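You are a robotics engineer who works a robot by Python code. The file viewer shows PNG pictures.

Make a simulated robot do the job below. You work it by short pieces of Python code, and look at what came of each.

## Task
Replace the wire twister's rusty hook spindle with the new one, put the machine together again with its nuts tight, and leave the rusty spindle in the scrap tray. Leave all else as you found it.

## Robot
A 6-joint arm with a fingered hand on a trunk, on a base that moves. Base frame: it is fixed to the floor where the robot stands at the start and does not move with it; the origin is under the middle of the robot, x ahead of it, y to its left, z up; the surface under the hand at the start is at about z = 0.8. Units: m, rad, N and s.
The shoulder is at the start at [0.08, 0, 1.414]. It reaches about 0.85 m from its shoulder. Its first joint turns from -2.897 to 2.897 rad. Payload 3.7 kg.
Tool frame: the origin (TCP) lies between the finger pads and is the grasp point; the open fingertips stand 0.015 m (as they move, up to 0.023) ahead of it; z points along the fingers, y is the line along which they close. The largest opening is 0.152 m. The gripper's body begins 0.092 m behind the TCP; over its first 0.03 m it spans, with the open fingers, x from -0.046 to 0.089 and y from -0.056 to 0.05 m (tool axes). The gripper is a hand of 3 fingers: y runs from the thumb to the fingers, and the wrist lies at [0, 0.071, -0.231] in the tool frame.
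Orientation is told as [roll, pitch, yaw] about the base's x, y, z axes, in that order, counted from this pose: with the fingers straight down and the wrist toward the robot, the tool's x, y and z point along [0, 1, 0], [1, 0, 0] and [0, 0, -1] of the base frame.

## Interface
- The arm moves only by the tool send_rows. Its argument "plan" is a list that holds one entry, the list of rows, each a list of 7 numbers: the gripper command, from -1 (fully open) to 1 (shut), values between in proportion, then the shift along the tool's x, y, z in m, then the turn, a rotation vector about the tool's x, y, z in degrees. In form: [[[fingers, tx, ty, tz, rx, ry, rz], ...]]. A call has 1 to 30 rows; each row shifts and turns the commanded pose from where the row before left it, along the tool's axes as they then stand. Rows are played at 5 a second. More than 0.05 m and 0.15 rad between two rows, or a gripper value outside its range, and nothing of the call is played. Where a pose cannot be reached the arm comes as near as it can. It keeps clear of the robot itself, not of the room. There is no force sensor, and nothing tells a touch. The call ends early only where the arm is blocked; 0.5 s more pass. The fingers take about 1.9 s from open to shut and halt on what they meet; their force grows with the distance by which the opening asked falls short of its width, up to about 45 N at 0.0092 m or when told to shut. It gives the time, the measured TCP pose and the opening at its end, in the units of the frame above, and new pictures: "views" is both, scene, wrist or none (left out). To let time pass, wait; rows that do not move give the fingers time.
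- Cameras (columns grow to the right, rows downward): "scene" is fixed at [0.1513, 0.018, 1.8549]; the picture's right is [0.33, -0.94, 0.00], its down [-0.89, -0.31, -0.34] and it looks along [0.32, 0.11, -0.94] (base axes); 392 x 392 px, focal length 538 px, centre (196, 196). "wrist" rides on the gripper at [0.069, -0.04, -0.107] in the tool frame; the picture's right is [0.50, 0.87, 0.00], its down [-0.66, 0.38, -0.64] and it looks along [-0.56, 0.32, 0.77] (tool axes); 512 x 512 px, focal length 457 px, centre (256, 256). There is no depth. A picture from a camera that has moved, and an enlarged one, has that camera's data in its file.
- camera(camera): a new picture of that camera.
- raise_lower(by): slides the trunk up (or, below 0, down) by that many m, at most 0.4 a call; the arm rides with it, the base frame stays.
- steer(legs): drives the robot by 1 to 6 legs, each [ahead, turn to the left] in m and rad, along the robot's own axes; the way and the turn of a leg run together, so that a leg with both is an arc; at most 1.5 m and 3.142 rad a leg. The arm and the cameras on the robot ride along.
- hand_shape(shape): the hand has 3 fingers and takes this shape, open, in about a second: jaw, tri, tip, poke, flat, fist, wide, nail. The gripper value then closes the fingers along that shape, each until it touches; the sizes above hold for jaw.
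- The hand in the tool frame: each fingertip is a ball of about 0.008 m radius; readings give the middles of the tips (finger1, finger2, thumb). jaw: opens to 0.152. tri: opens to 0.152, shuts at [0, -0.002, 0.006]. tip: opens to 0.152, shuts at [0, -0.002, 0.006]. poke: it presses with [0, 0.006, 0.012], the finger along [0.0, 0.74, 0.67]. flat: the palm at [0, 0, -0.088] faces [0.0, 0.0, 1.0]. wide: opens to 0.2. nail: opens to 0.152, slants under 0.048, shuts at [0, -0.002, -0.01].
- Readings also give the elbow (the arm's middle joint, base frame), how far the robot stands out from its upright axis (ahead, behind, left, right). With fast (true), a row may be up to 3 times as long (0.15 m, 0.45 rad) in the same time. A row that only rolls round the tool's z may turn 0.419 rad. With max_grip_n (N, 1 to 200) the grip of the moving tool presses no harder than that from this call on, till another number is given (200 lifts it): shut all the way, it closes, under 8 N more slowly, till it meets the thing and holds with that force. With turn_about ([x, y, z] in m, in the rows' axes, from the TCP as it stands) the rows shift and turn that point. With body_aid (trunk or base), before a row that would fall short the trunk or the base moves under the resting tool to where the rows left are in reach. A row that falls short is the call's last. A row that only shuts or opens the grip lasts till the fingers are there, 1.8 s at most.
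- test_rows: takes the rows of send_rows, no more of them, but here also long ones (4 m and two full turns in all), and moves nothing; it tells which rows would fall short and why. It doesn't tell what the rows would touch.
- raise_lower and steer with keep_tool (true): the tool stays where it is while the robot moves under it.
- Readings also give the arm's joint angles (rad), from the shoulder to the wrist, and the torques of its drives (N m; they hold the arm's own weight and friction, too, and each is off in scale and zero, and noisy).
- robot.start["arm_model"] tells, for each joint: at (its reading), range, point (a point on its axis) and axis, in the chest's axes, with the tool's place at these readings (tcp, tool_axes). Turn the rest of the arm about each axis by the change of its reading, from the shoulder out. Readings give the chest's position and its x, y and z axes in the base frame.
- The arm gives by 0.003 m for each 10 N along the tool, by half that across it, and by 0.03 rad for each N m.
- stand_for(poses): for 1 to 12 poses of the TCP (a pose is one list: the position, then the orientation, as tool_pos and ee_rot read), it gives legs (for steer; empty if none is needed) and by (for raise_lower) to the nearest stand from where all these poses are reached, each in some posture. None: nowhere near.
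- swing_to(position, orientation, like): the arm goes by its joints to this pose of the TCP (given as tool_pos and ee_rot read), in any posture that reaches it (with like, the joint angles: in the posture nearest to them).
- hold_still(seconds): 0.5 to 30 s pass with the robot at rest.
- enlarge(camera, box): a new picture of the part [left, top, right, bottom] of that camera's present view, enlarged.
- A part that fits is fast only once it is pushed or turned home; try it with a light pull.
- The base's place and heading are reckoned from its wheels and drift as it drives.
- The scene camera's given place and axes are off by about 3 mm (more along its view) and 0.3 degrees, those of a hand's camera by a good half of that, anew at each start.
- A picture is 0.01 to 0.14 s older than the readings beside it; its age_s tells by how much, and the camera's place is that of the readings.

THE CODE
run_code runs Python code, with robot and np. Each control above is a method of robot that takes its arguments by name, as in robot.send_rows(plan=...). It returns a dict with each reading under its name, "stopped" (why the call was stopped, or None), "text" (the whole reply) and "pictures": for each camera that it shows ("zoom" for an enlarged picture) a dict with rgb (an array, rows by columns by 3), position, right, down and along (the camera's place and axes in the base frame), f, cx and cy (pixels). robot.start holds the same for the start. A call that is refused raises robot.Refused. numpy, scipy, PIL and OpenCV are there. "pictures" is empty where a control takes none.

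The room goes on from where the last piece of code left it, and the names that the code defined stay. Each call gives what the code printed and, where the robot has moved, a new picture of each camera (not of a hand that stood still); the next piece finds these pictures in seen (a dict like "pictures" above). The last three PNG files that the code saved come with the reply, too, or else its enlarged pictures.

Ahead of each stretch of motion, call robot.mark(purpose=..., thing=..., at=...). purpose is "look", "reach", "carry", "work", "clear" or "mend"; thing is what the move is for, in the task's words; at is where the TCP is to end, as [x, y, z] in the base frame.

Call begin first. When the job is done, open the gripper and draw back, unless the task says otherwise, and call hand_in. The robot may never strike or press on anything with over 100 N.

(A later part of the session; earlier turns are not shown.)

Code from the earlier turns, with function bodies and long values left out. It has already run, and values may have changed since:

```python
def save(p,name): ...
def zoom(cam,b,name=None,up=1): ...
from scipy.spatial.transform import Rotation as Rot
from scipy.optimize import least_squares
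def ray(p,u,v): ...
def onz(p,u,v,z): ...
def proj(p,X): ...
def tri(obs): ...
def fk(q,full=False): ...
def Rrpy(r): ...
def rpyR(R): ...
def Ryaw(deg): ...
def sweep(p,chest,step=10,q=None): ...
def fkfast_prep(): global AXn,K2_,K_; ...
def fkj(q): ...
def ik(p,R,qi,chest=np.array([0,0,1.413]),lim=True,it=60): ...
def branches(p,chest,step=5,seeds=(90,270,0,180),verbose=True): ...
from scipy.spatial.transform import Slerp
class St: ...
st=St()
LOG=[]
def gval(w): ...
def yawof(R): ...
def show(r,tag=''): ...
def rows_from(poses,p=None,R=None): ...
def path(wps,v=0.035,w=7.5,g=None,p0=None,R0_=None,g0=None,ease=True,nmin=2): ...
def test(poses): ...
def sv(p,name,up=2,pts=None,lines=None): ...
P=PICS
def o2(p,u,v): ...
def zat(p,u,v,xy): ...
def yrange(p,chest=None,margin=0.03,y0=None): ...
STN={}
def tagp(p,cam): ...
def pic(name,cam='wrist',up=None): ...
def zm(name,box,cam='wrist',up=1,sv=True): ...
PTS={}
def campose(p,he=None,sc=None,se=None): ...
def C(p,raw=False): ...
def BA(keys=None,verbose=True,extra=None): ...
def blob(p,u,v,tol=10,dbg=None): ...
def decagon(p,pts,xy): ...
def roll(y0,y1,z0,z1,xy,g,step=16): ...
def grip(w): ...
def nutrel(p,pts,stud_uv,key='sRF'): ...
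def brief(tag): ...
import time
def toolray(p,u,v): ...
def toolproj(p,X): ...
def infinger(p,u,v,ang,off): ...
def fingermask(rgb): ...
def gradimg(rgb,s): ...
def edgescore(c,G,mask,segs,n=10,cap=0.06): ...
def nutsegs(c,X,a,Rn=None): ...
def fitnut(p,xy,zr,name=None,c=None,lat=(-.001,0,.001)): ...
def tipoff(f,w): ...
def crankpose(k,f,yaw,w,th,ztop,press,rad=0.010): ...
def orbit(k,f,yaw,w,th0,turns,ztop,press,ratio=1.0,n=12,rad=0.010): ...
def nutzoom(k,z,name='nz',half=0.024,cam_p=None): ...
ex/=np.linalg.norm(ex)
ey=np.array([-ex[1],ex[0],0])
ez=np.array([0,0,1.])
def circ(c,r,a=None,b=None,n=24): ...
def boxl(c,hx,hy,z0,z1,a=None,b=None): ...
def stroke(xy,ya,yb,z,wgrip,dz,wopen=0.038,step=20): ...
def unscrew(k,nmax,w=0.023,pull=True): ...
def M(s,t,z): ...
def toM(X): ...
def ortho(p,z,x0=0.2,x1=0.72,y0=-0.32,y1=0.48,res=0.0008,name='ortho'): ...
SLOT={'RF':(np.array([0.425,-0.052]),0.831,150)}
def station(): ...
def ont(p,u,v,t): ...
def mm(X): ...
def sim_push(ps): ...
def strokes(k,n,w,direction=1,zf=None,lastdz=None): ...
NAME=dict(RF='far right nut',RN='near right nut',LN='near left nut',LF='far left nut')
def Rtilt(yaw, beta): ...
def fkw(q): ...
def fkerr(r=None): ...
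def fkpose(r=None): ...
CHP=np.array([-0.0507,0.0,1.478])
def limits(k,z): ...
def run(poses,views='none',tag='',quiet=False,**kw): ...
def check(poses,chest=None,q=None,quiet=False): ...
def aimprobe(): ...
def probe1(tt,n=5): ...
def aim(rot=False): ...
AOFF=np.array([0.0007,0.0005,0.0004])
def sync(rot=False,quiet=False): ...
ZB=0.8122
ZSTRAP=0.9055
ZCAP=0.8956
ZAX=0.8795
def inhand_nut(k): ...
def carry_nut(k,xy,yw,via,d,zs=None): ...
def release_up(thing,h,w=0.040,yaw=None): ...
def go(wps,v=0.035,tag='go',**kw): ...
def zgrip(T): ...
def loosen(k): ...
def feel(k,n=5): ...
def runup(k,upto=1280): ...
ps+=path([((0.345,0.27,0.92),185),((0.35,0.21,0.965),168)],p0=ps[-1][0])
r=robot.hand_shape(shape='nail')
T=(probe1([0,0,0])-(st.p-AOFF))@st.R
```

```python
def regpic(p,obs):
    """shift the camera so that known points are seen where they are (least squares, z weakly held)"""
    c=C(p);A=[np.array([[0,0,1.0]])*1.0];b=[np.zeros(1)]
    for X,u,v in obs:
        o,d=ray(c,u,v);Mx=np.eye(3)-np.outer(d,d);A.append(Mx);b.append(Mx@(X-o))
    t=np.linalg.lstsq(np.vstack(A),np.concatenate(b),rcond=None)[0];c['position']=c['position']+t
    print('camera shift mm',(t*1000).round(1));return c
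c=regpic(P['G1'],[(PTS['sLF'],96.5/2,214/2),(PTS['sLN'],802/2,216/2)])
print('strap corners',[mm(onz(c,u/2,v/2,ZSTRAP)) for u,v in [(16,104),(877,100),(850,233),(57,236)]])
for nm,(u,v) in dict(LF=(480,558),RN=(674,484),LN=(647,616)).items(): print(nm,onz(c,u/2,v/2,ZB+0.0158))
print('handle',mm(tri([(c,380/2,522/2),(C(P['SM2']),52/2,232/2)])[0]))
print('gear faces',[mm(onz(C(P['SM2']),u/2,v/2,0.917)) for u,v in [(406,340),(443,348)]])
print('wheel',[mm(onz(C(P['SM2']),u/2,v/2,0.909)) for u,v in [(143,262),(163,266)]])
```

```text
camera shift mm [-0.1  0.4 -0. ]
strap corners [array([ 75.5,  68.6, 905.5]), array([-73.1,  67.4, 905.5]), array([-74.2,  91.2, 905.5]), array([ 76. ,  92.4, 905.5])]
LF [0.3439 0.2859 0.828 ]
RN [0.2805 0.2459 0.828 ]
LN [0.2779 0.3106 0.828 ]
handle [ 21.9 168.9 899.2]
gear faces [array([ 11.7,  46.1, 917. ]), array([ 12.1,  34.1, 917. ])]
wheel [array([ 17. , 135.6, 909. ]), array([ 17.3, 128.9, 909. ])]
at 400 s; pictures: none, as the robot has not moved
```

```python
def shape(nm):
    r=robot.hand_shape(shape=nm);st.r=r;st.g=-1.0;LOG.append(('shape',{k:v for k,v in r.items() if k not in('pictures','text')},st.p.copy(),st.R.copy(),st.g))
SLOT['LF']=(np.array([0.3439,0.2859]),ZB,195);SLOT['RN']=(np.array([0.2805,0.2459]),ZB,190);SLOT['LN']=(np.array([0.2779,0.3106]),ZB,205)
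gL=M(0.025,0.0801-0.0068,0.9105)
robot.mark(purpose='reach',thing='left strap',at=list(gL))
shape('jaw')
ps=path([(gL+[0,0,0.04],155.2,gval(0.075)),(gL+[0,0,0.018],155.2,gval(0.052))],v=0.009)
check(ps);run(ps,quiet=True);brief('hover');show(st.r);sync()
pic('G2',up=2)
```

```text
check: n 9 worst 0.0 margin 0.495 max dq 0.04 end q [-0.46  0.07  0.    1.7  -0.54 -1.33 -2.24]
hover t 403.2 fk [-1.4  0.6 -1.2] [-0.2  0.2 -0.2] rd [-0.1  0.3 -1.5] gap 0.0441 tq [-0.59, 6.84, -0.11, 4.99, -0.35, 0.45, -0.21] ch 1.477
 t 403.2 pos [0.3824 0.1149 0.927 ] rpy [  0.2  -0.1 154.9] err mm [-0.1  0.3 -1.5] rot [-0.2  0.2 -0.3] gap 0.0441 stop None chest 1.477
   tips [[13.7, 8.4, -1.0], [-12.1, 6.8, -0.8], [0.1, -24.5, 2.2]] q [-0.468, 0.073, 0.0, 1.698, -0.548, -1.335, -2.229] tq [-0.59, 6.84, -0.11, 4.99, -0.35, 0.45, -0.21]
   sync [-2.   0.9 -6. ]
at 403 s; pictures: scene, wrist, G2.png
```

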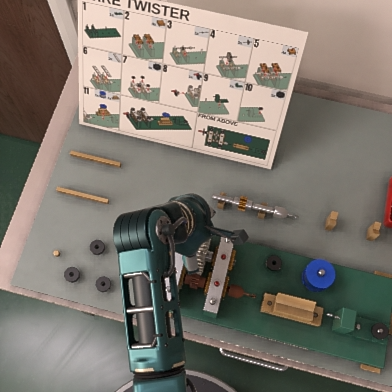

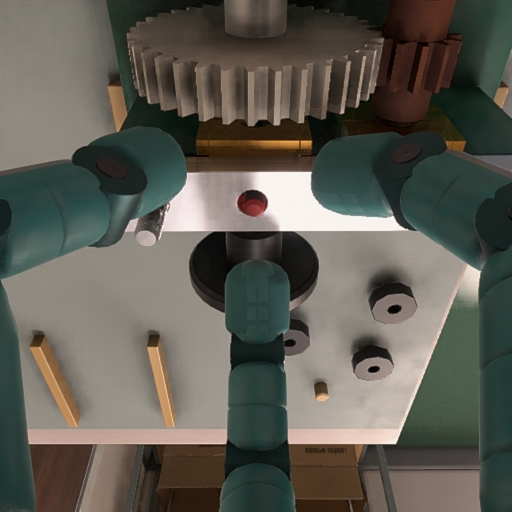

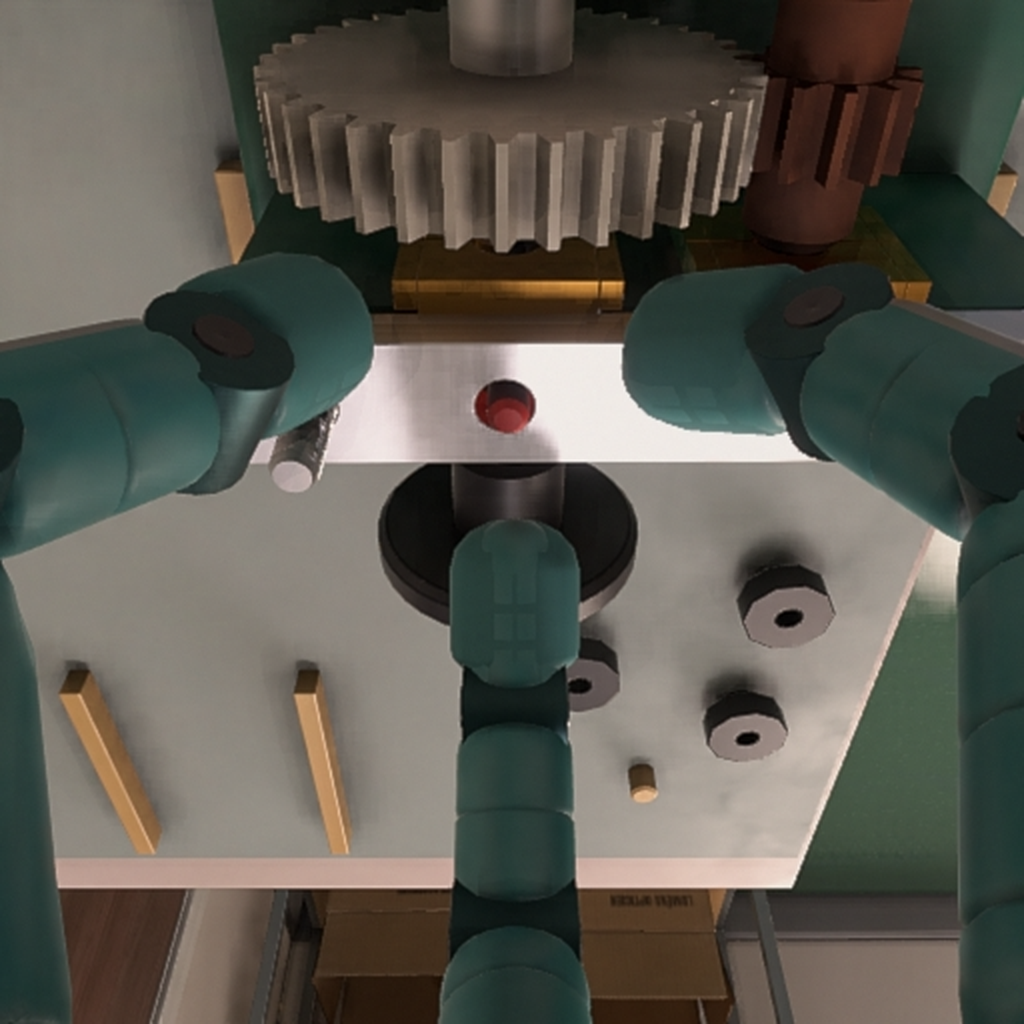

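```python
st.p=gL+[0,0,0.018]
def probe2(rv,tt=(0,0,0),n=3):
    out=[]
    for i in range(n):
        d=np.array([1,1,1])*((i+.5)/n-0.5)*0.001
        t=robot.test_rows(plan=[[[st.g,*(np.array(tt)+st.R.T@d),*rv]]])
        out.append(np.array(t['fingertips at the last pose, as now bent (base frame)'])-d)
    return np.mean(out,0)
def aim(rot=False):
    t0=probe2([0,0,0]);a=(t0+probe2([180,0,0],n=2)+probe2([0,180,0],n=2)+probe2([0,0,180],n=2)).mean(0)/4;R=st.R
    if rot:
        z=-(probe2([0,0,0],[0,0,-0.4],2)-t0).mean(0);x=(probe2([0,0,0],[0.4,0,0],2)-t0).mean(0)
        z/=np.linalg.norm(z);x-=z*(x@z);x/=np.linalg.norm(x);R=np.array([x,np.cross(z,x),z]).T
    st.tips=(t0-a)@R
    return a,R
def tips():
    T=st.tips*1000;print('   tips rho',np.hypot(T[:,0],T[:,1]).round(1),'ang',np.degrees(np.arctan2(T[:,1],T[:,0])).round(0),'z',T[:,2].round(1))
t0=time.time();sync();tips();print(time.time()-t0,st.p)
pic('G2',up=2)
```

```text
sync [-0.3 -0.5 -1.1] 
   tips rho [29.1 29.2 33. ] ang [ 31. 149. -90.] z [5. 5. 5.]
1.7140977382659912 [0.3822 0.1141 0.9274]
at 403 s; pictures: scene, wrist, G2.png
```

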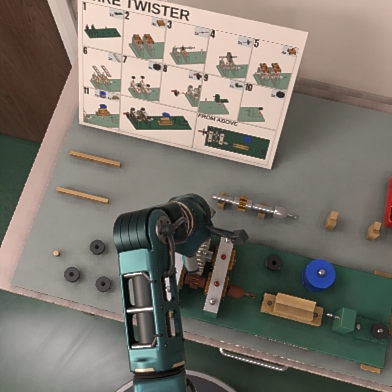

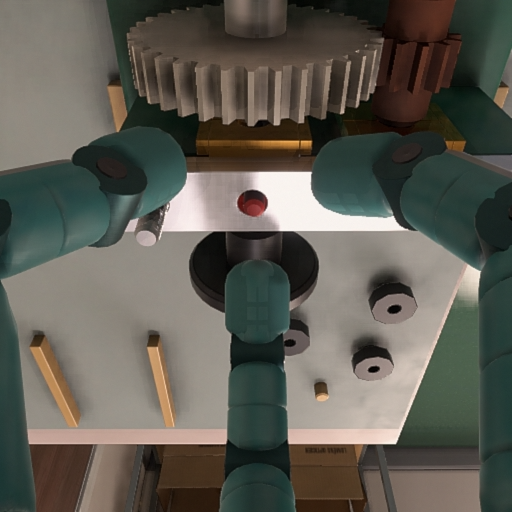

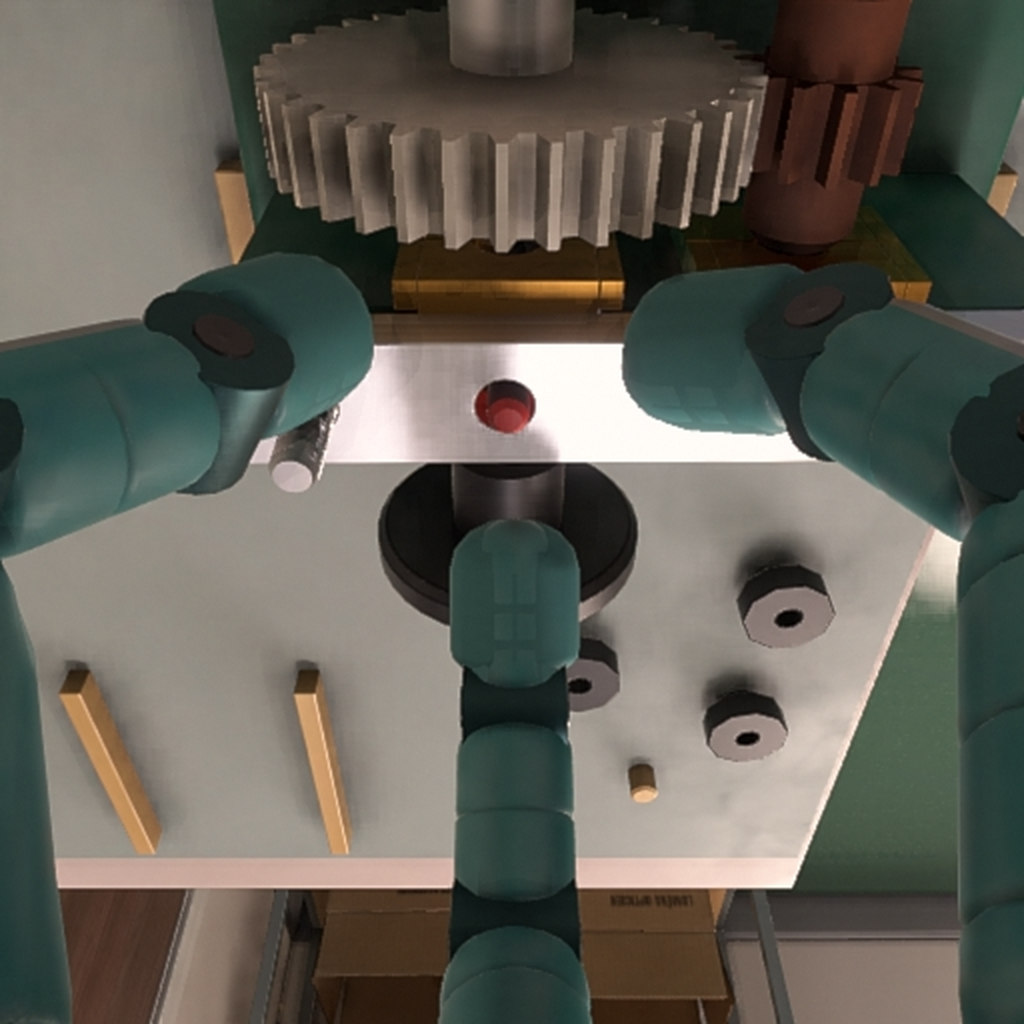

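```python
c=regpic(P['G2'],[(PTS['sLF'],293/2,477/2)]);print('station-aim',((STN[P['G2']['stn']][0]-st.p)*1000).round(1))
def cyl(s,t0,t1,r,z=None):
    z=ZAX if z is None else z
    return [circ(M(s,t0,z),r,ex,ez,36),circ(M(s,t1,z),r,ex,ez,36)]
p=zm('G2z',[120,0,480,200],sv=False);c2=C(p);c2['position']=c['position']
L=cyl(0.025,0.034,0.046,0.0397)+cyl(-0.025,0.034,0.046,0.0147)+cyl(-0.025,0.022,0.058,0.0100)+boxl(M(0.025,0.08,0),0.019,0.018,ZAX,ZCAP)
sv(c2,'f1',2,lines=L)
```

```text
camera shift mm [1.2 0.9 0. ]
station-aim [-1.1  0.7 -0.2]
at 403 s; pictures: f1.png
```

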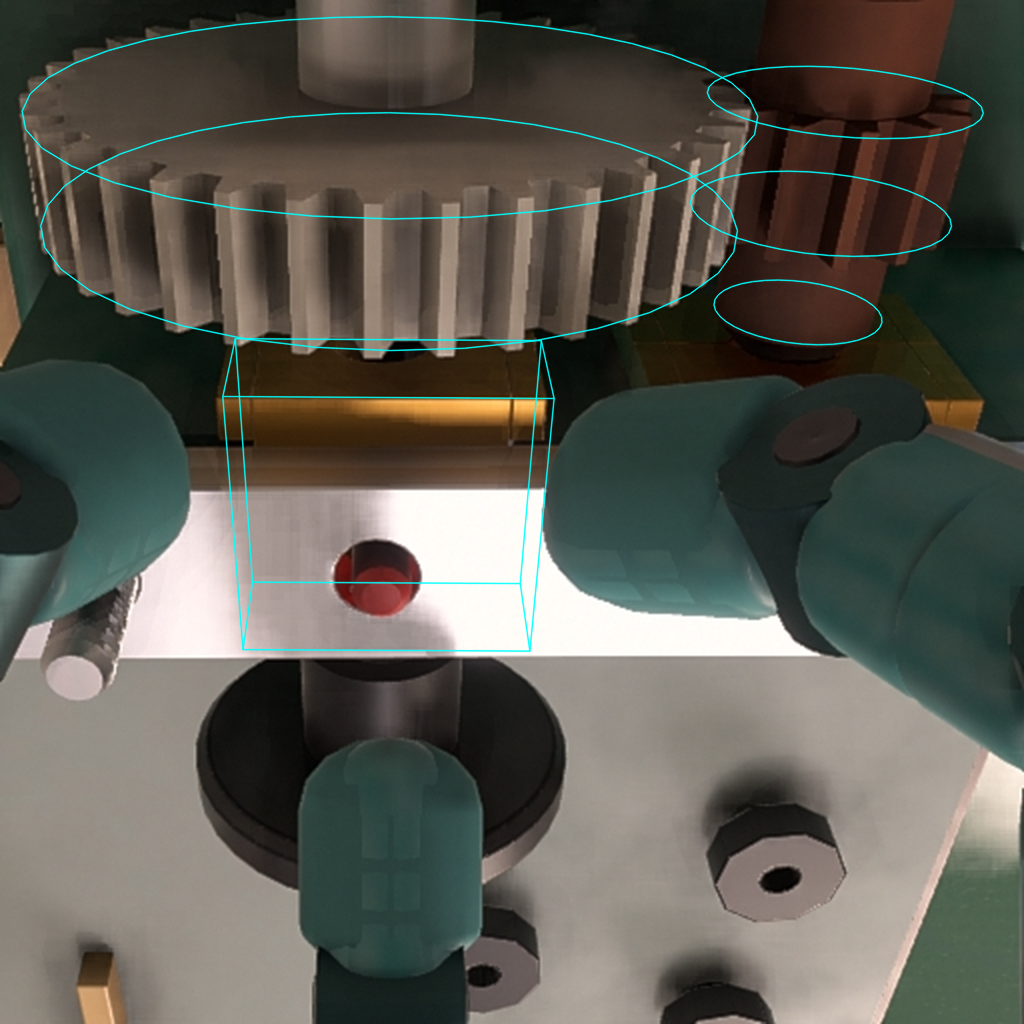

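```python
AOFF=AOFF+[0.0001,0.0008,0.0005];st.p=st.p+[0.0001,0.0008,0.0005]
ps=[(gL+[0,0,z],Ryaw(155.2),gval(w)) for z,w in ((0.016,0.057),(0.012,0.057),(0.007,0.056),(0.003,0.053),(0.0,0.052))]
run(ps,quiet=True);brief('down');sync();tips()
pic('G3',up=2)
```

```text
down t 404.7 fk [-1.2 -0.1  0.4] [-0.2  0.1 -0.3] rd [-1.9 -0.5 -0.8] gap 0.052 tq [-0.27, 6.68, -0.05, 4.65, -0.42, 0.44, -0.04] ch 1.477
   sync [ 0.   0.  -0.1] 
   tips rho [33.6 33.8 34.1] ang [ 31. 149. -90.] z [5.9 5.9 5.9]
at 405 s; pictures: scene, wrist, G3.png
```

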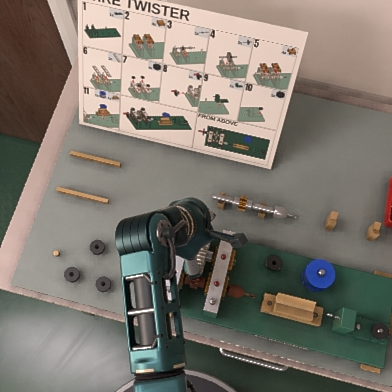

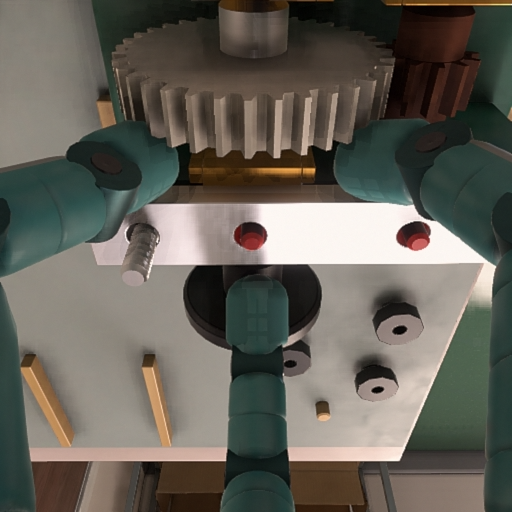

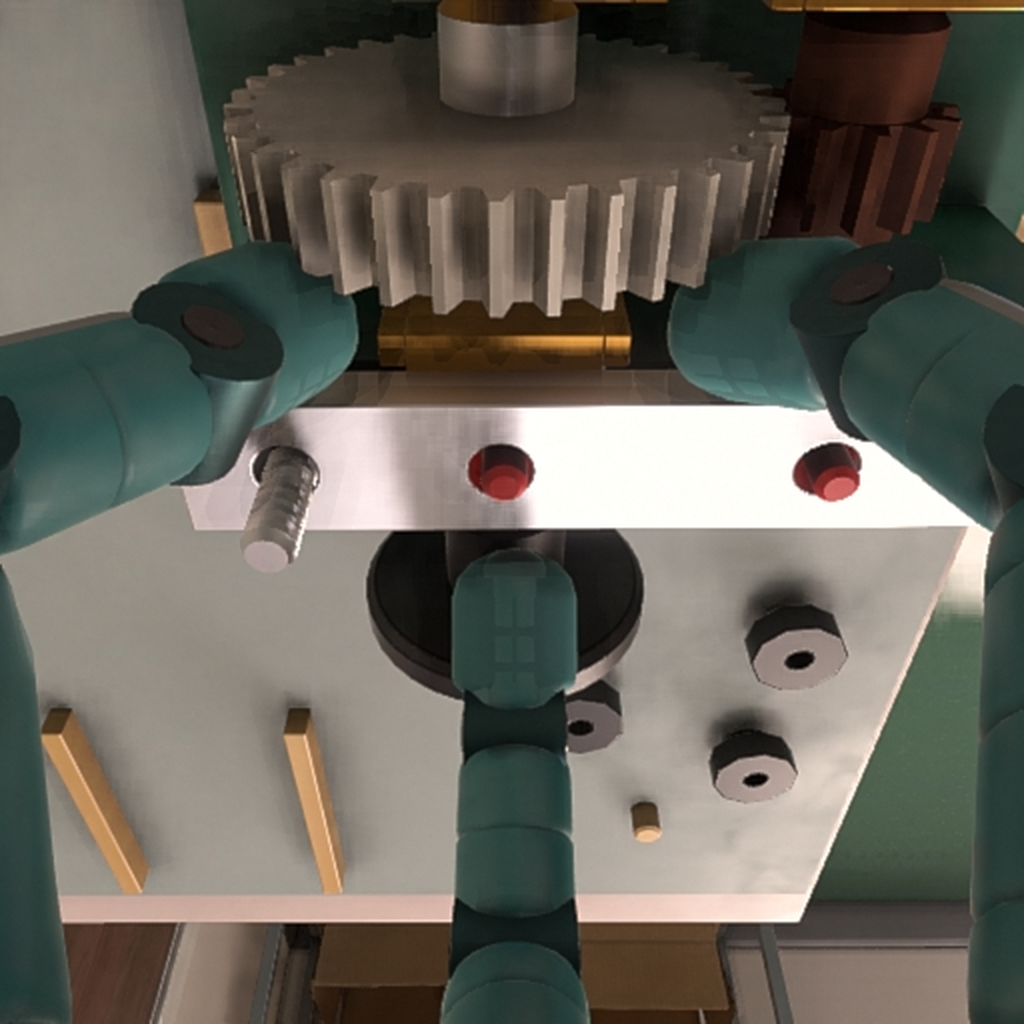

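```python
robot.mark(purpose='carry',thing='left strap',at=list(gL+[0,0,0.04]))
run([(st.p,st.R,gval(w)) for w in (0.042,0.031,0.031)],quiet=True);brief('grip');sync();tips()
pic('G4',up=2)
```

```text
grip t 406.4 fk [-1.3 -1.   2.1] [-0.2  0.1 -0.1] rd [-2.5 -3.2  1.4] gap 0.0329 tq [-0.05, 6.61, -0.27, 3.59, 0.3, 0.73, 0.13] ch 1.4778
   sync [-0.  0.  0.] 
   tips rho [14.6 26.4 12. ] ang [ 29. 151. -90.] z [ 1.9  4.9 -0.1]
at 406 s; pictures: scene, wrist, G4.png
```

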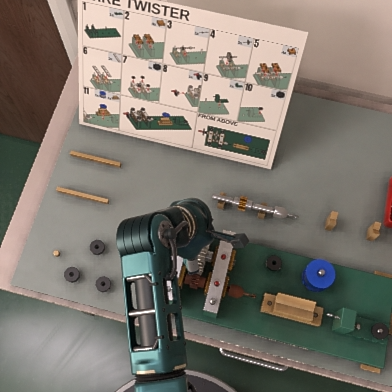

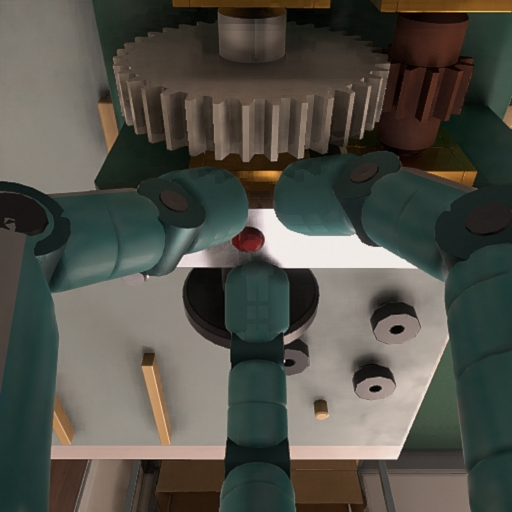

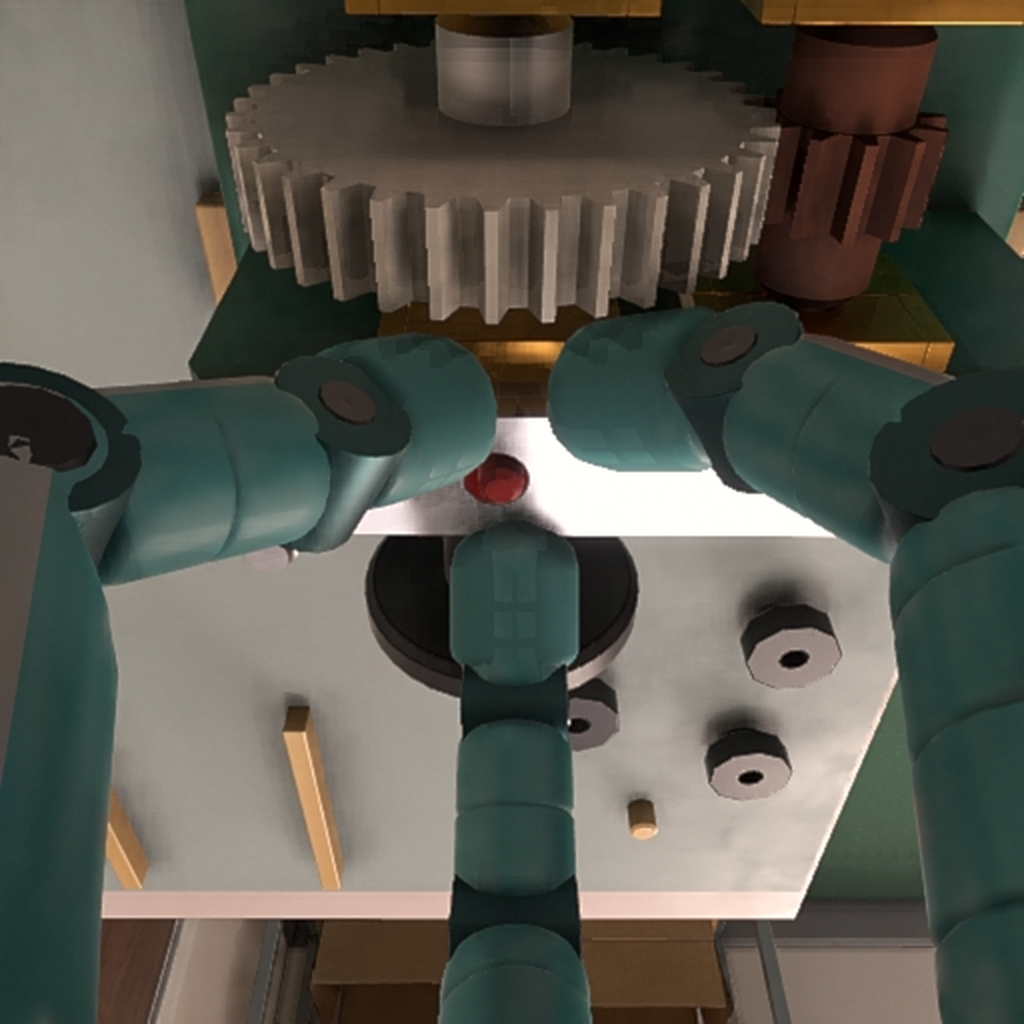

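```python
gE=M(-0.0625,0.0795,0.9062)
robot.mark(purpose='mend',thing='left strap',at=list(gE))
ps=[(st.p+[0,0,0.004],st.R,gval(0.046)),(st.p+[0,0,0.008],st.R,gval(0.046))]
ps+=path([(M(0.022,0.074,0.94),152),(M(-0.03,0.079,0.952),136),(gE+[0,0,0.028],125.2,gval(0.046))],p0=ps[-1][0],g0=ps[-1][2],v=0.025)
check(ps);run(ps,quiet=True);brief('hover');sync();tips()
pic('H1',up=2)
```

```text
check: n 8 worst 0.0 margin 0.227 max dq 0.14 end q [-0.65 -0.04  0.    1.86 -0.72 -1.78 -1.7 ]
hover t 408.5 fk [-0.6 -1.5  1.4] [-0.2 -0.1  0.2] rd [-0.5 -2.3  0.7] gap 0.0465 tq [0.32, 5.78, -0.11, 4.1, -0.44, 0.15, -0.14] ch 1.4778
   sync [-0.1  0.1 -0.2] 
   tips rho [31.3 31.4 30.9] ang [ 30. 149. -90.] z [5.8 5.8 5.8]
at 409 s; pictures: scene, wrist, H1.png
```

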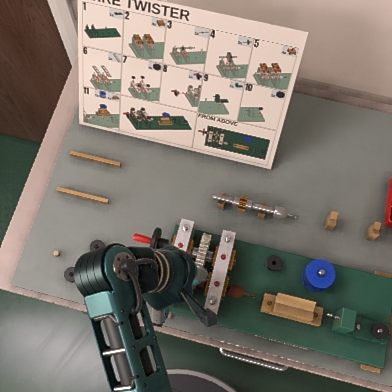

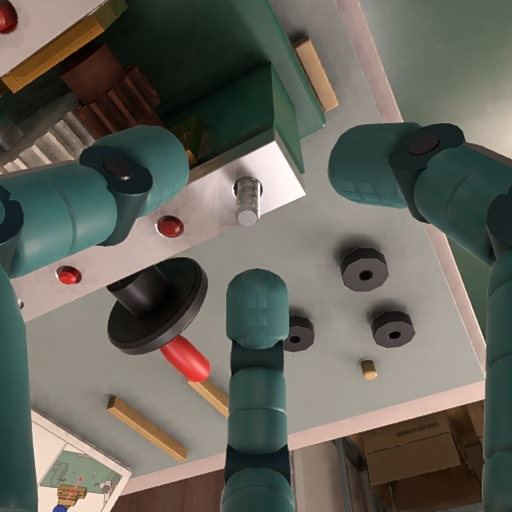

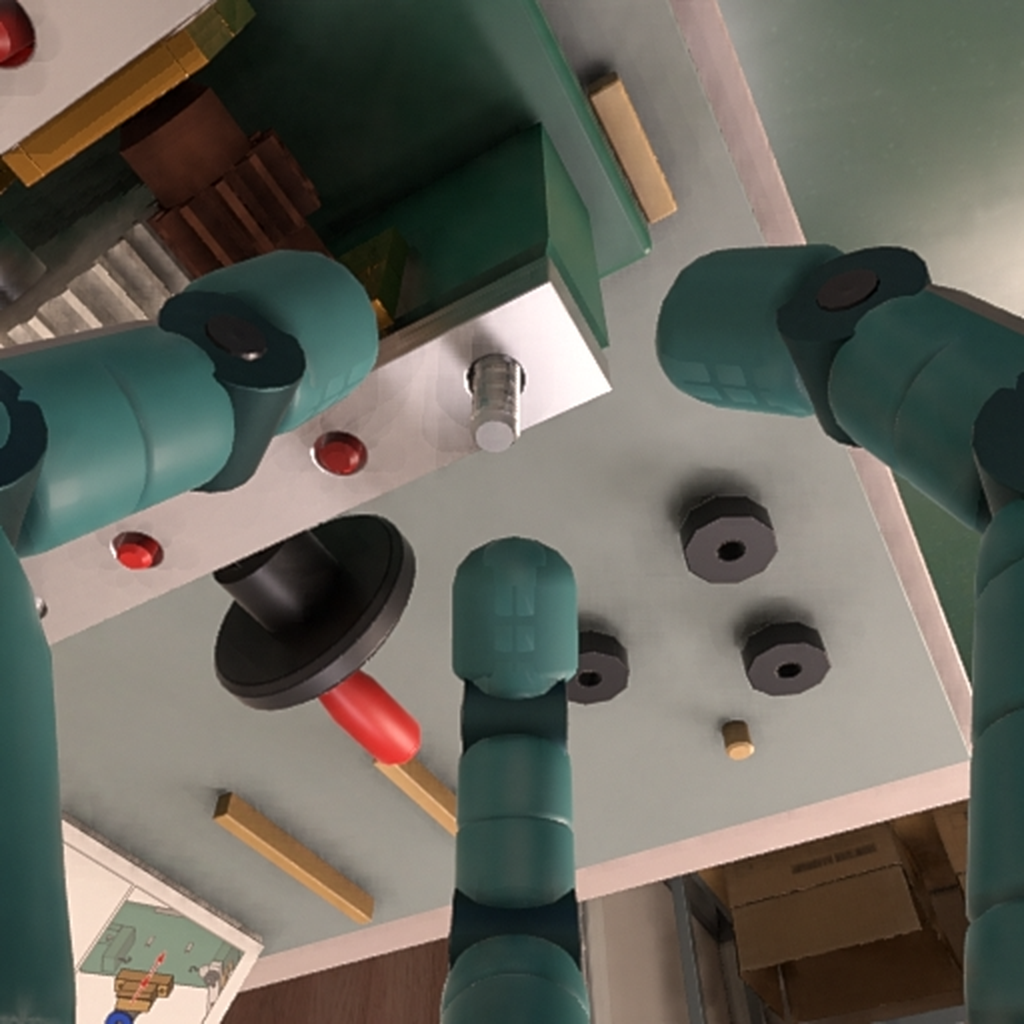

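```python
c=regpic(P['H1'],[(PTS['sLN'],495/2,435/2)]);print('station-aim',((STN[P['H1']['stn']][0]-st.p)*1000).round(1))
cs=[mm(onz(c,u/2,v/2,ZSTRAP)) for u,v in [(551,283),(611,389),(50,641)]];print(cs)
gE=M(cs[0][0]/2000+cs[1][0]/2000+0.0115,(cs[0][1]+cs[1][1])/2000,0.9060);print(mm(gE))
ps=[(gE+[0,0,z],Ryaw(125),gval(w)) for z,w in ((0.022,0.044),(0.012,0.041),(0.004,0.040),(0.0,0.040))]
run(ps,quiet=True);brief('down');sync();tips()
robot.mark(purpose='carry',thing='left strap',at=list(gE+[0,0,0.04]))
run(grip(0.019),quiet=True);brief('grip');sync();tips()
pic('H2',up=2)
```

```text
camera shift mm [ 0.5  0.  -0. ]
station-aim [-0.6 -1.5  1.1]
[array([-74.3,  70. , 905.5]), array([-74.1,  92.8, 905.5]), array([ 62.5,  91.5, 905.5])]
[-62.7  81.4 906. ]
down t 409.7 fk [-0.2 -0.1  1.1] [-0.2 -0.1  0. ] rd [-0.  -2.4  0.2] gap 0.0397 tq [-0.37, 5.77, -0.18, 4.43, -0.48, 0.21, -0.14] ch 1.4778
   sync [-0.1  0.  -0. ] 
   tips rho [27.7 27.8 28.2] ang [ 30. 150. -90.] z [5.8 5.8 5.8]
grip t 411.0 fk [-4.4 -1.7 -0.2] [-0.4  0.4 -0. ] rd [-6.6 -2.4 -0.4] gap 0.0299 tq [0.89, 9.94, -0.01, 5.92, -1.62, 1.87, 0.64] ch 1.478
   sync [ 0.1 -0.1  0. ] 
   tips rho [ 9.3 18.4 19. ] ang [ 33. 151. -89.] z [-0.3  3.7  3.7]
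at 411 s; pictures: scene, wrist, H2.png
```

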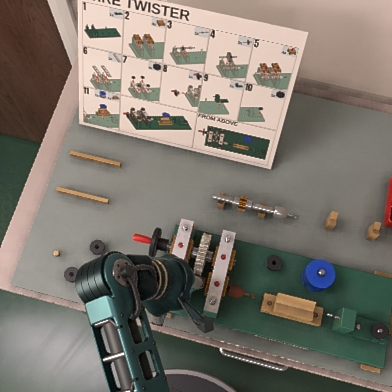

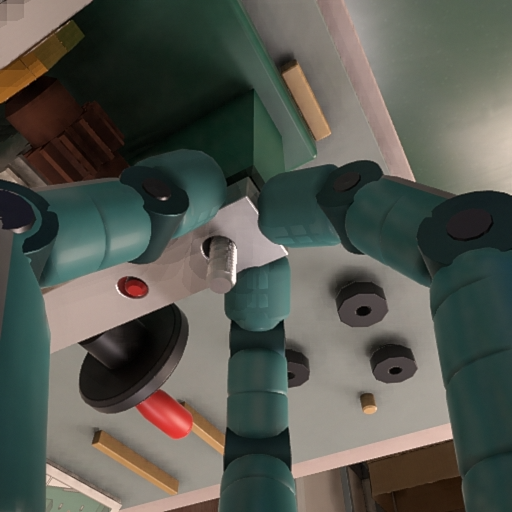

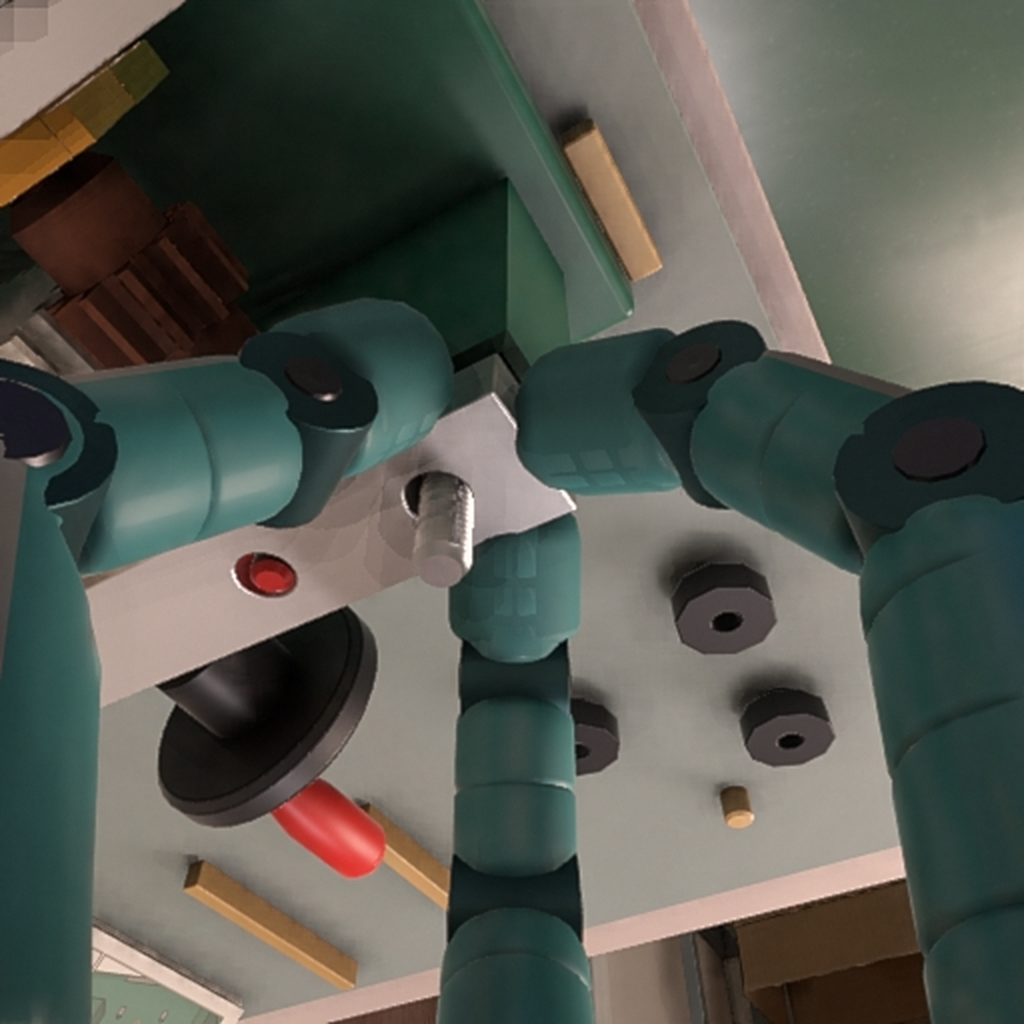

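```python
p0=st.p-0.003*ex-0.001*ey
ps=[(p0,st.R,st.g)]+[(p0+[0,0,z],st.R,st.g) for z in (0.002,0.006,0.010)]
run(ps,quiet=True);brief('lift');sync();tips()
pic('H3',up=2);zm('SH3',[150,200,216,266],'scene',up=2)
```

```text
lift t 412.3 fk [-4.8 -1.  -1.7] [-0.3  0.4  0.1] rd [-4.7 -2.1 -2.6] gap 0.0293 tq [0.93, 9.2, -0.69, 6.15, -1.73, 1.48, 0.35] ch 1.4776
   sync [ 0. -0.  0.] 
   tips rho [ 8.1 18.4 18.9] ang [ 30. 151. -90.] z [-0.2  3.8  3.8]
at 412 s; pictures: scene, wrist, H3.png, SH3.png
```

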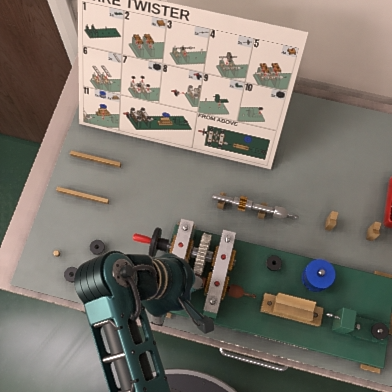

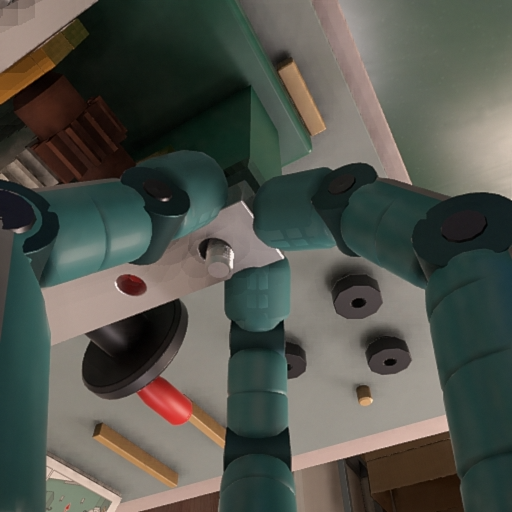

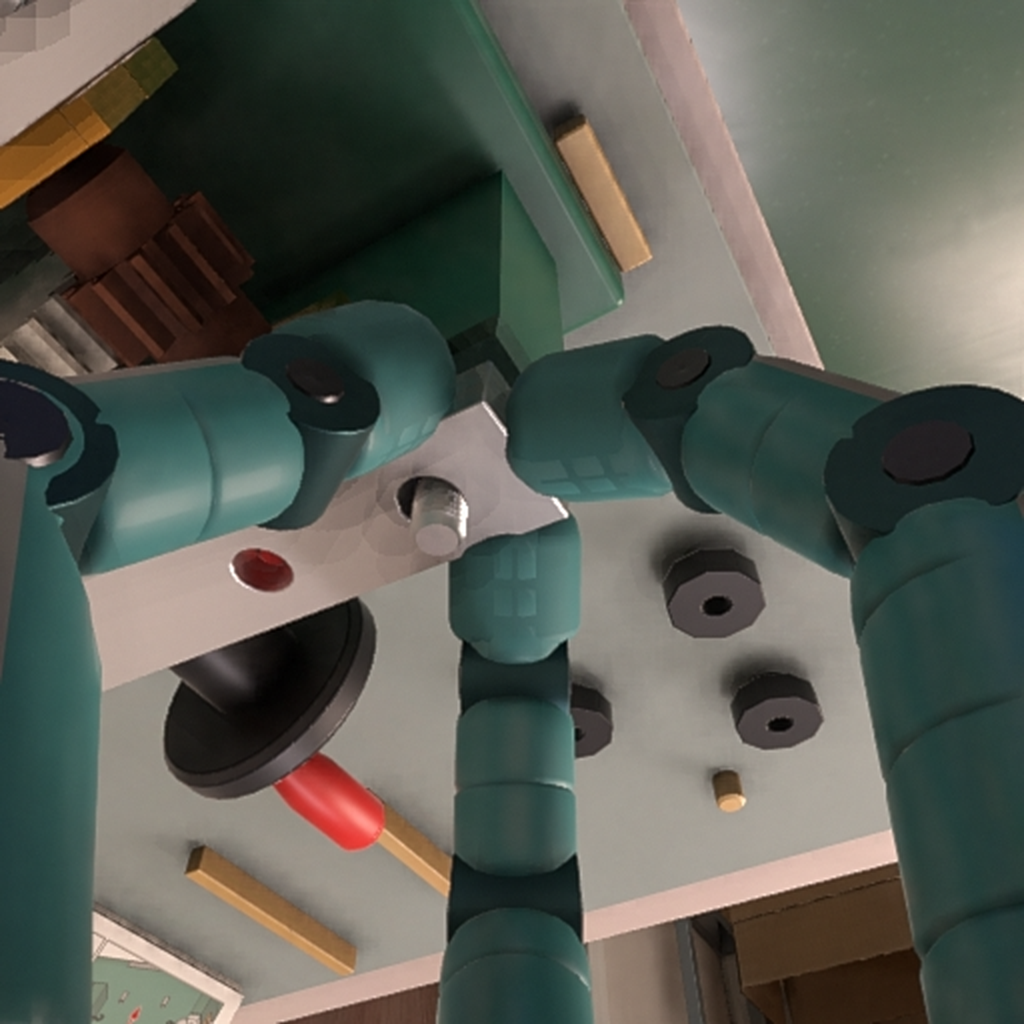

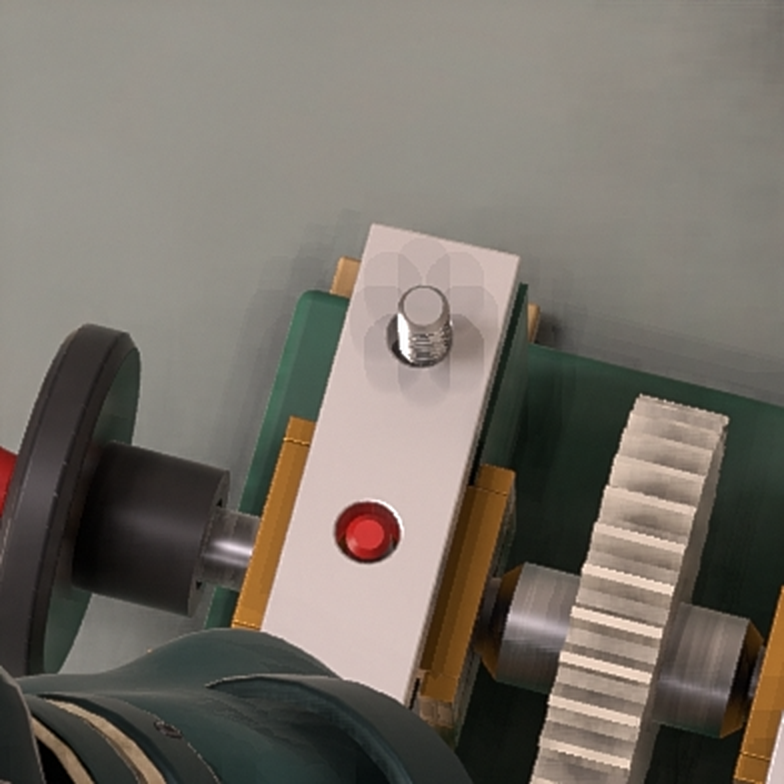

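```python
def fitpose(p,pts,R0_,t0,lines=(),tool=True):
    """pts: (model point,u,v); lines: (model point a, model point b,u,v) pixel lying on that edge. Pose in tool frame."""
    def pr(X): return toolproj(p,X)[0] if tool else proj(p,X)
    def f(x):
        R=Rot.from_rotvec(x[3:]).as_matrix()@R0_;t=x[:3];res=[]
        for X,u,v in pts: res+=list(pr(np.atleast_2d(R@np.array(X)+t))[0]-[u,v])
        for A,B,u,v in lines:
            a,b=pr(np.array([R@np.array(A)+t,R@np.array(B)+t]));d=(b-a)/np.linalg.norm(b-a);res.append(d[0]*(v-a[1])-d[1]*(u-a[0]))
        return np.array(res)
    s=least_squares(f,np.r_[t0,0,0,0],x_scale=[.001]*3+[.01]*3)
    return Rot.from_rotvec(s.x[3:]).as_matrix()@R0_,s.x[:3],s.fun
RM=np.array([ex,ey,ez]).T
for nm,pts,ln in (('H3',[((-.075,-.012,0),485,403),((-.075,.012,0),567,512),((-.025,0,0),262,570)],[(102,690),(400,575),(100,574)]),
                  ('H2',[((-.075,-.012,0),496,393),((-.075,.012,0),577,507),((-.025,0,0),265,575)],[(102,707),(400,585),(100,582)])):
    p=P[nm];tp,tR=STN[p['stn']]
    L=[((-.075,.012,0),(.075,.012,0),ln[0][0]/2,ln[0][1]/2),((-.075,.012,0),(.075,.012,0),ln[1][0]/2,ln[1][1]/2),((-.075,-.012,0),(.075,-.012,0),ln[2][0]/2,ln[2][1]/2)]
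    R,t,res=fitpose(p,[(X,u/2,v/2) for X,u,v in pts],tR.T@RM,tR.T@(M(0,0.08,ZSTRAP)-tp),L)
    print(nm,res.round(1),'centre',mm(tp+tR@t),'rot',np.degrees(Rot.from_matrix(RM.T@tR@R).as_rotvec()).round(1))
    print('  tips in strap frame',(((st.tips if nm=='H3' else p['tips'])-t)@R*1000).round(1).tolist())
for tag,rr,p_,R_,g in LOG[-9:]: print(tag,rr['joint torques'],rr['finger_gap'])
```

```text
H3 [ 0.  -0.2 -0.1  0.  -0.1 -0.  -0.3  0.3  0.3] centre [  3.1  80.6 910.9] rot [-3.9  3.9  0.3]
  tips in strap frame [[-81.1, -0.7, -1.7], [-63.5, 15.3, -3.5], [-63.2, -16.7, -5.6]]
H2 [ 0.  -0.4  0.1  0.8  0.1  0.4  0.  -1.1  0.3] centre [  4.3  80.5 906.3] rot [-1.5  1.1  0.1]
  tips in strap frame [[-79.8, 0.1, -2.3], [-61.2, 16.5, -5.2], [-61.9, -16.4, -6.3]]
go [0.13, 6.26, -0.5, 4.27, -0.39, 0.4, -0.12] 0.0817
shape [-0.73, 6.58, -0.31, 4.91, -0.32, 0.44, -0.12] 0.143
 [-0.59, 6.84, -0.11, 4.99, -0.35, 0.45, -0.21] 0.0441
 [-0.27, 6.68, -0.05, 4.65, -0.42, 0.44, -0.04] 0.052
 [-0.05, 6.61, -0.27, 3.59, 0.3, 0.73, 0.13] 0.0329
 [0.32, 5.78, -0.11, 4.1, -0.44, 0.15, -0.14] 0.0465
 [-0.37, 5.77, -0.18, 4.43, -0.48, 0.21, -0.14] 0.0397
 [0.89, 9.94, -0.01, 5.92, -1.62, 1.87, 0.64] 0.0299
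 [0.93, 9.2, -0.69, 6.15, -1.73, 1.48, 0.35] 0.0293
at 412 s; pictures: none, as the robot has not moved
```

```python
robot.mark(purpose='mend',thing='left strap',at=list(p0))
ps=[(p0+[0,0,z],st.R,st.g) for z in (0.005,0.001,-0.0005)]+[(p0+[0,0,-0.0005],st.R,gval(0.048))]
run(ps,quiet=True);brief('set');sync();tips()
ANG=np.degrees(np.arctan2(ex[1],ex[0]))
def Rpinch(tilt=45,dyaw=0):
    return Rot.from_rotvec([0,0,np.radians(dyaw)]).as_matrix()@Rot.from_rotvec(-ey*np.radians(tilt)).as_matrix()@Ryaw(ANG+60)
PM=np.array([0.011*np.cos(np.radians(-30)),0.011*np.sin(np.radians(-30)),0.0058])
def pinchpose(X,tilt=45,dyaw=0):
    R=Rpinch(tilt,dyaw);return np.array(X)-R@PM,R
for nm,X,czs in (('L',M(0,0.08,0.902),(1.478,1.42,1.38)),('Lup',M(0,0.08,0.945),(1.478,1.42,1.38)),('R',M(0,0,0.902),(1.478,1.42,1.38)),('Rup',M(0,0,0.945),(1.478,1.42,1.38)),('rail1',M(0.14,0.28,0.83),(1.478,1.42,1.38,1.34)),('rail2',M(0.14,0.345,0.83),(1.42,1.38,1.34,1.30))):
    p_,R_=pinchpose(X)
    for cz in czs:
        q,e=ik(p_,R_,[-0.6,0,0,1.8,-0.7,-1.2,-1.0],np.array([CHP[0],0,cz]));print(nm,cz,q.round(2),round(e,4))
print(Rpinch()[:,2]@RM,[(Rpinch()@tipoff(f,0.028)@RM*1000).round(1) for f in(1,2,3)])
```

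```text
set t 414.3 fk [-1.6 -1.1  0.4] [-0.3 -0.   0. ] rd [-0.2  0.1  1. ] gap 0.0486 tq [-0.22, 5.86, -0.7, 4.46, -0.57, 0.07, -0.11] ch 1.478
   sync [ 0.  -0.1  0.3] 
   tips rho [32.2 32.3 31.8] ang [ 30. 150. -90.] z [6.2 6.2 6.2]
L 1.478 [-0.73 -0.13  0.    1.71 -0.69 -1.66 -0.19] 0.0
L 1.42 [-0.73 -0.13  0.    1.93 -0.71 -1.83 -0.34] 0.0
L 1.38 [-0.73 -0.11  0.    2.06 -0.75 -1.94 -0.45] 0.0
Lup 1.478 [-0.73 -0.13  0.    1.87 -0.71 -1.79 -0.3 ] 0.0
Lup 1.42 [-0.73 -0.11  0.    2.07 -0.75 -1.95 -0.46] 0.0
Lup 1.38 [-0.73 -0.07  0.    2.19 -0.81 -2.01 -0.58] 0.0189
R 1.478 [-0.43 -0.24  0.    1.8  -0.69 -1.46 -0.42] 0.0
R 1.42 [-0.43 -0.24  0.    2.03 -0.68 -1.63 -0.56] 0.0
R 1.38 [-0.43 -0.22  0.    2.17 -0.7  -1.75 -0.66] 0.0
Rup 1.478 [-0.43 -0.25  0.    1.97 -0.68 -1.58 -0.52] 0.0
Rup 1.42 [-0.43 -0.22  0.    2.18 -0.7  -1.76 -0.67] 0.0
Rup 1.38 [-0.43 -0.18  0.    2.3  -0.72 -1.89 -0.78] 0.0
rail1 1.478 [-0.87  0.64  0.    0.43 -0.62 -1.3   0.2 ] 0.0536
rail1 1.42 [-0.88  0.71  0.    0.43 -0.64 -1.41  0.18] 0.0221
rail1 1.38 [-0.88  0.75  0.    0.46 -0.66 -1.47  0.15] 0.0
rail1 1.34 [-0.88  0.65  0.    0.83 -0.66 -1.68 -0.01] 0.0
rail2 1.42 [-0.96  0.75  0.    0.43 -0.59 -1.44  0.2 ] 0.0533
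rail2 1.38 [-0.96  0.8   0.    0.43 -0.6  -1.52  0.19] 0.0358
rail2 1.34 [-0.97  0.86  0.    0.43 -0.62 -1.58  0.16] 0.0179
rail2 1.3 [-0.97  0.91  0.    0.45 -0.64 -1.64  0.13] 0.0
[ 0.7071  0.     -0.7071] [array([-7.8, 19.1, -7.8]), array([15.6, -0. , 15.6]), array([ -7.8, -19.1,  -7.8])]
at 414 s; pictures: scene, wrist
```

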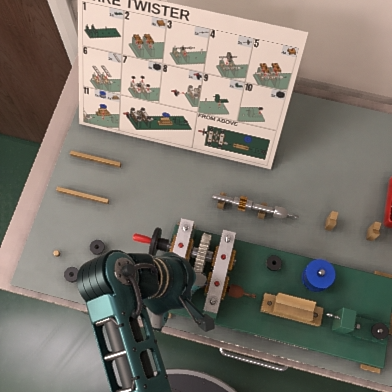

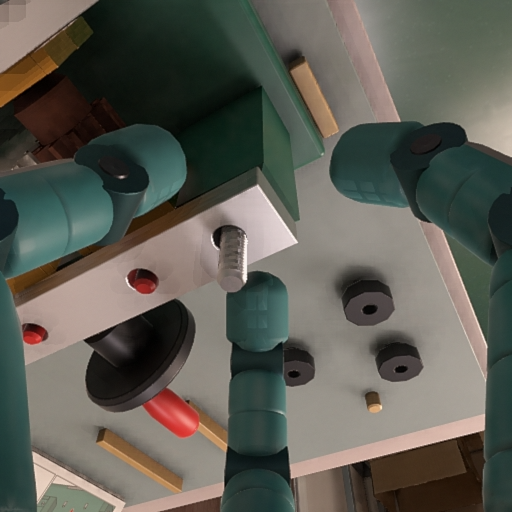

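```python
pp,RP=pinchpose(M(0.001,0.0805,0.9018))
robot.mark(purpose='reach',thing='left strap',at=list(pp))
Rmid=Slerp([0,1],Rot.from_matrix([st.R,RP]))
go([(st.p+[0,0,0.04],Rmid(0.1).as_matrix(),gval(0.044)),(M(-0.03,0.0805,0.965),Rmid(0.55).as_matrix(),gval(0.040)),(pp+[0,0,0.024],RP,gval(0.036))],v=0.025)
sync();tips()
pic('I1',up=2)
```

```text
check: n 12 worst 0.0 margin 0.153 max dq 0.18 end q [-0.73 -0.13  0.    1.8  -0.7  -1.73 -0.25]
go t 417.0 fk [-1.7 -0.1 -0.3] [-0.  -0.1 -0.2] rd [-2.  -1.6 -0.6] gap 0.0374 tq [0.91, 3.84, -0.43, 4.47, -0.5, 0.04, -0.02] ch 1.478
   sync [ 0.1  0.2 -0.4] 
   tips rho [26.9 26.5 26.8] ang [ 31. 150. -90.] z [6.  5.8 6. ]
at 417 s; pictures: scene, wrist, I1.png
```

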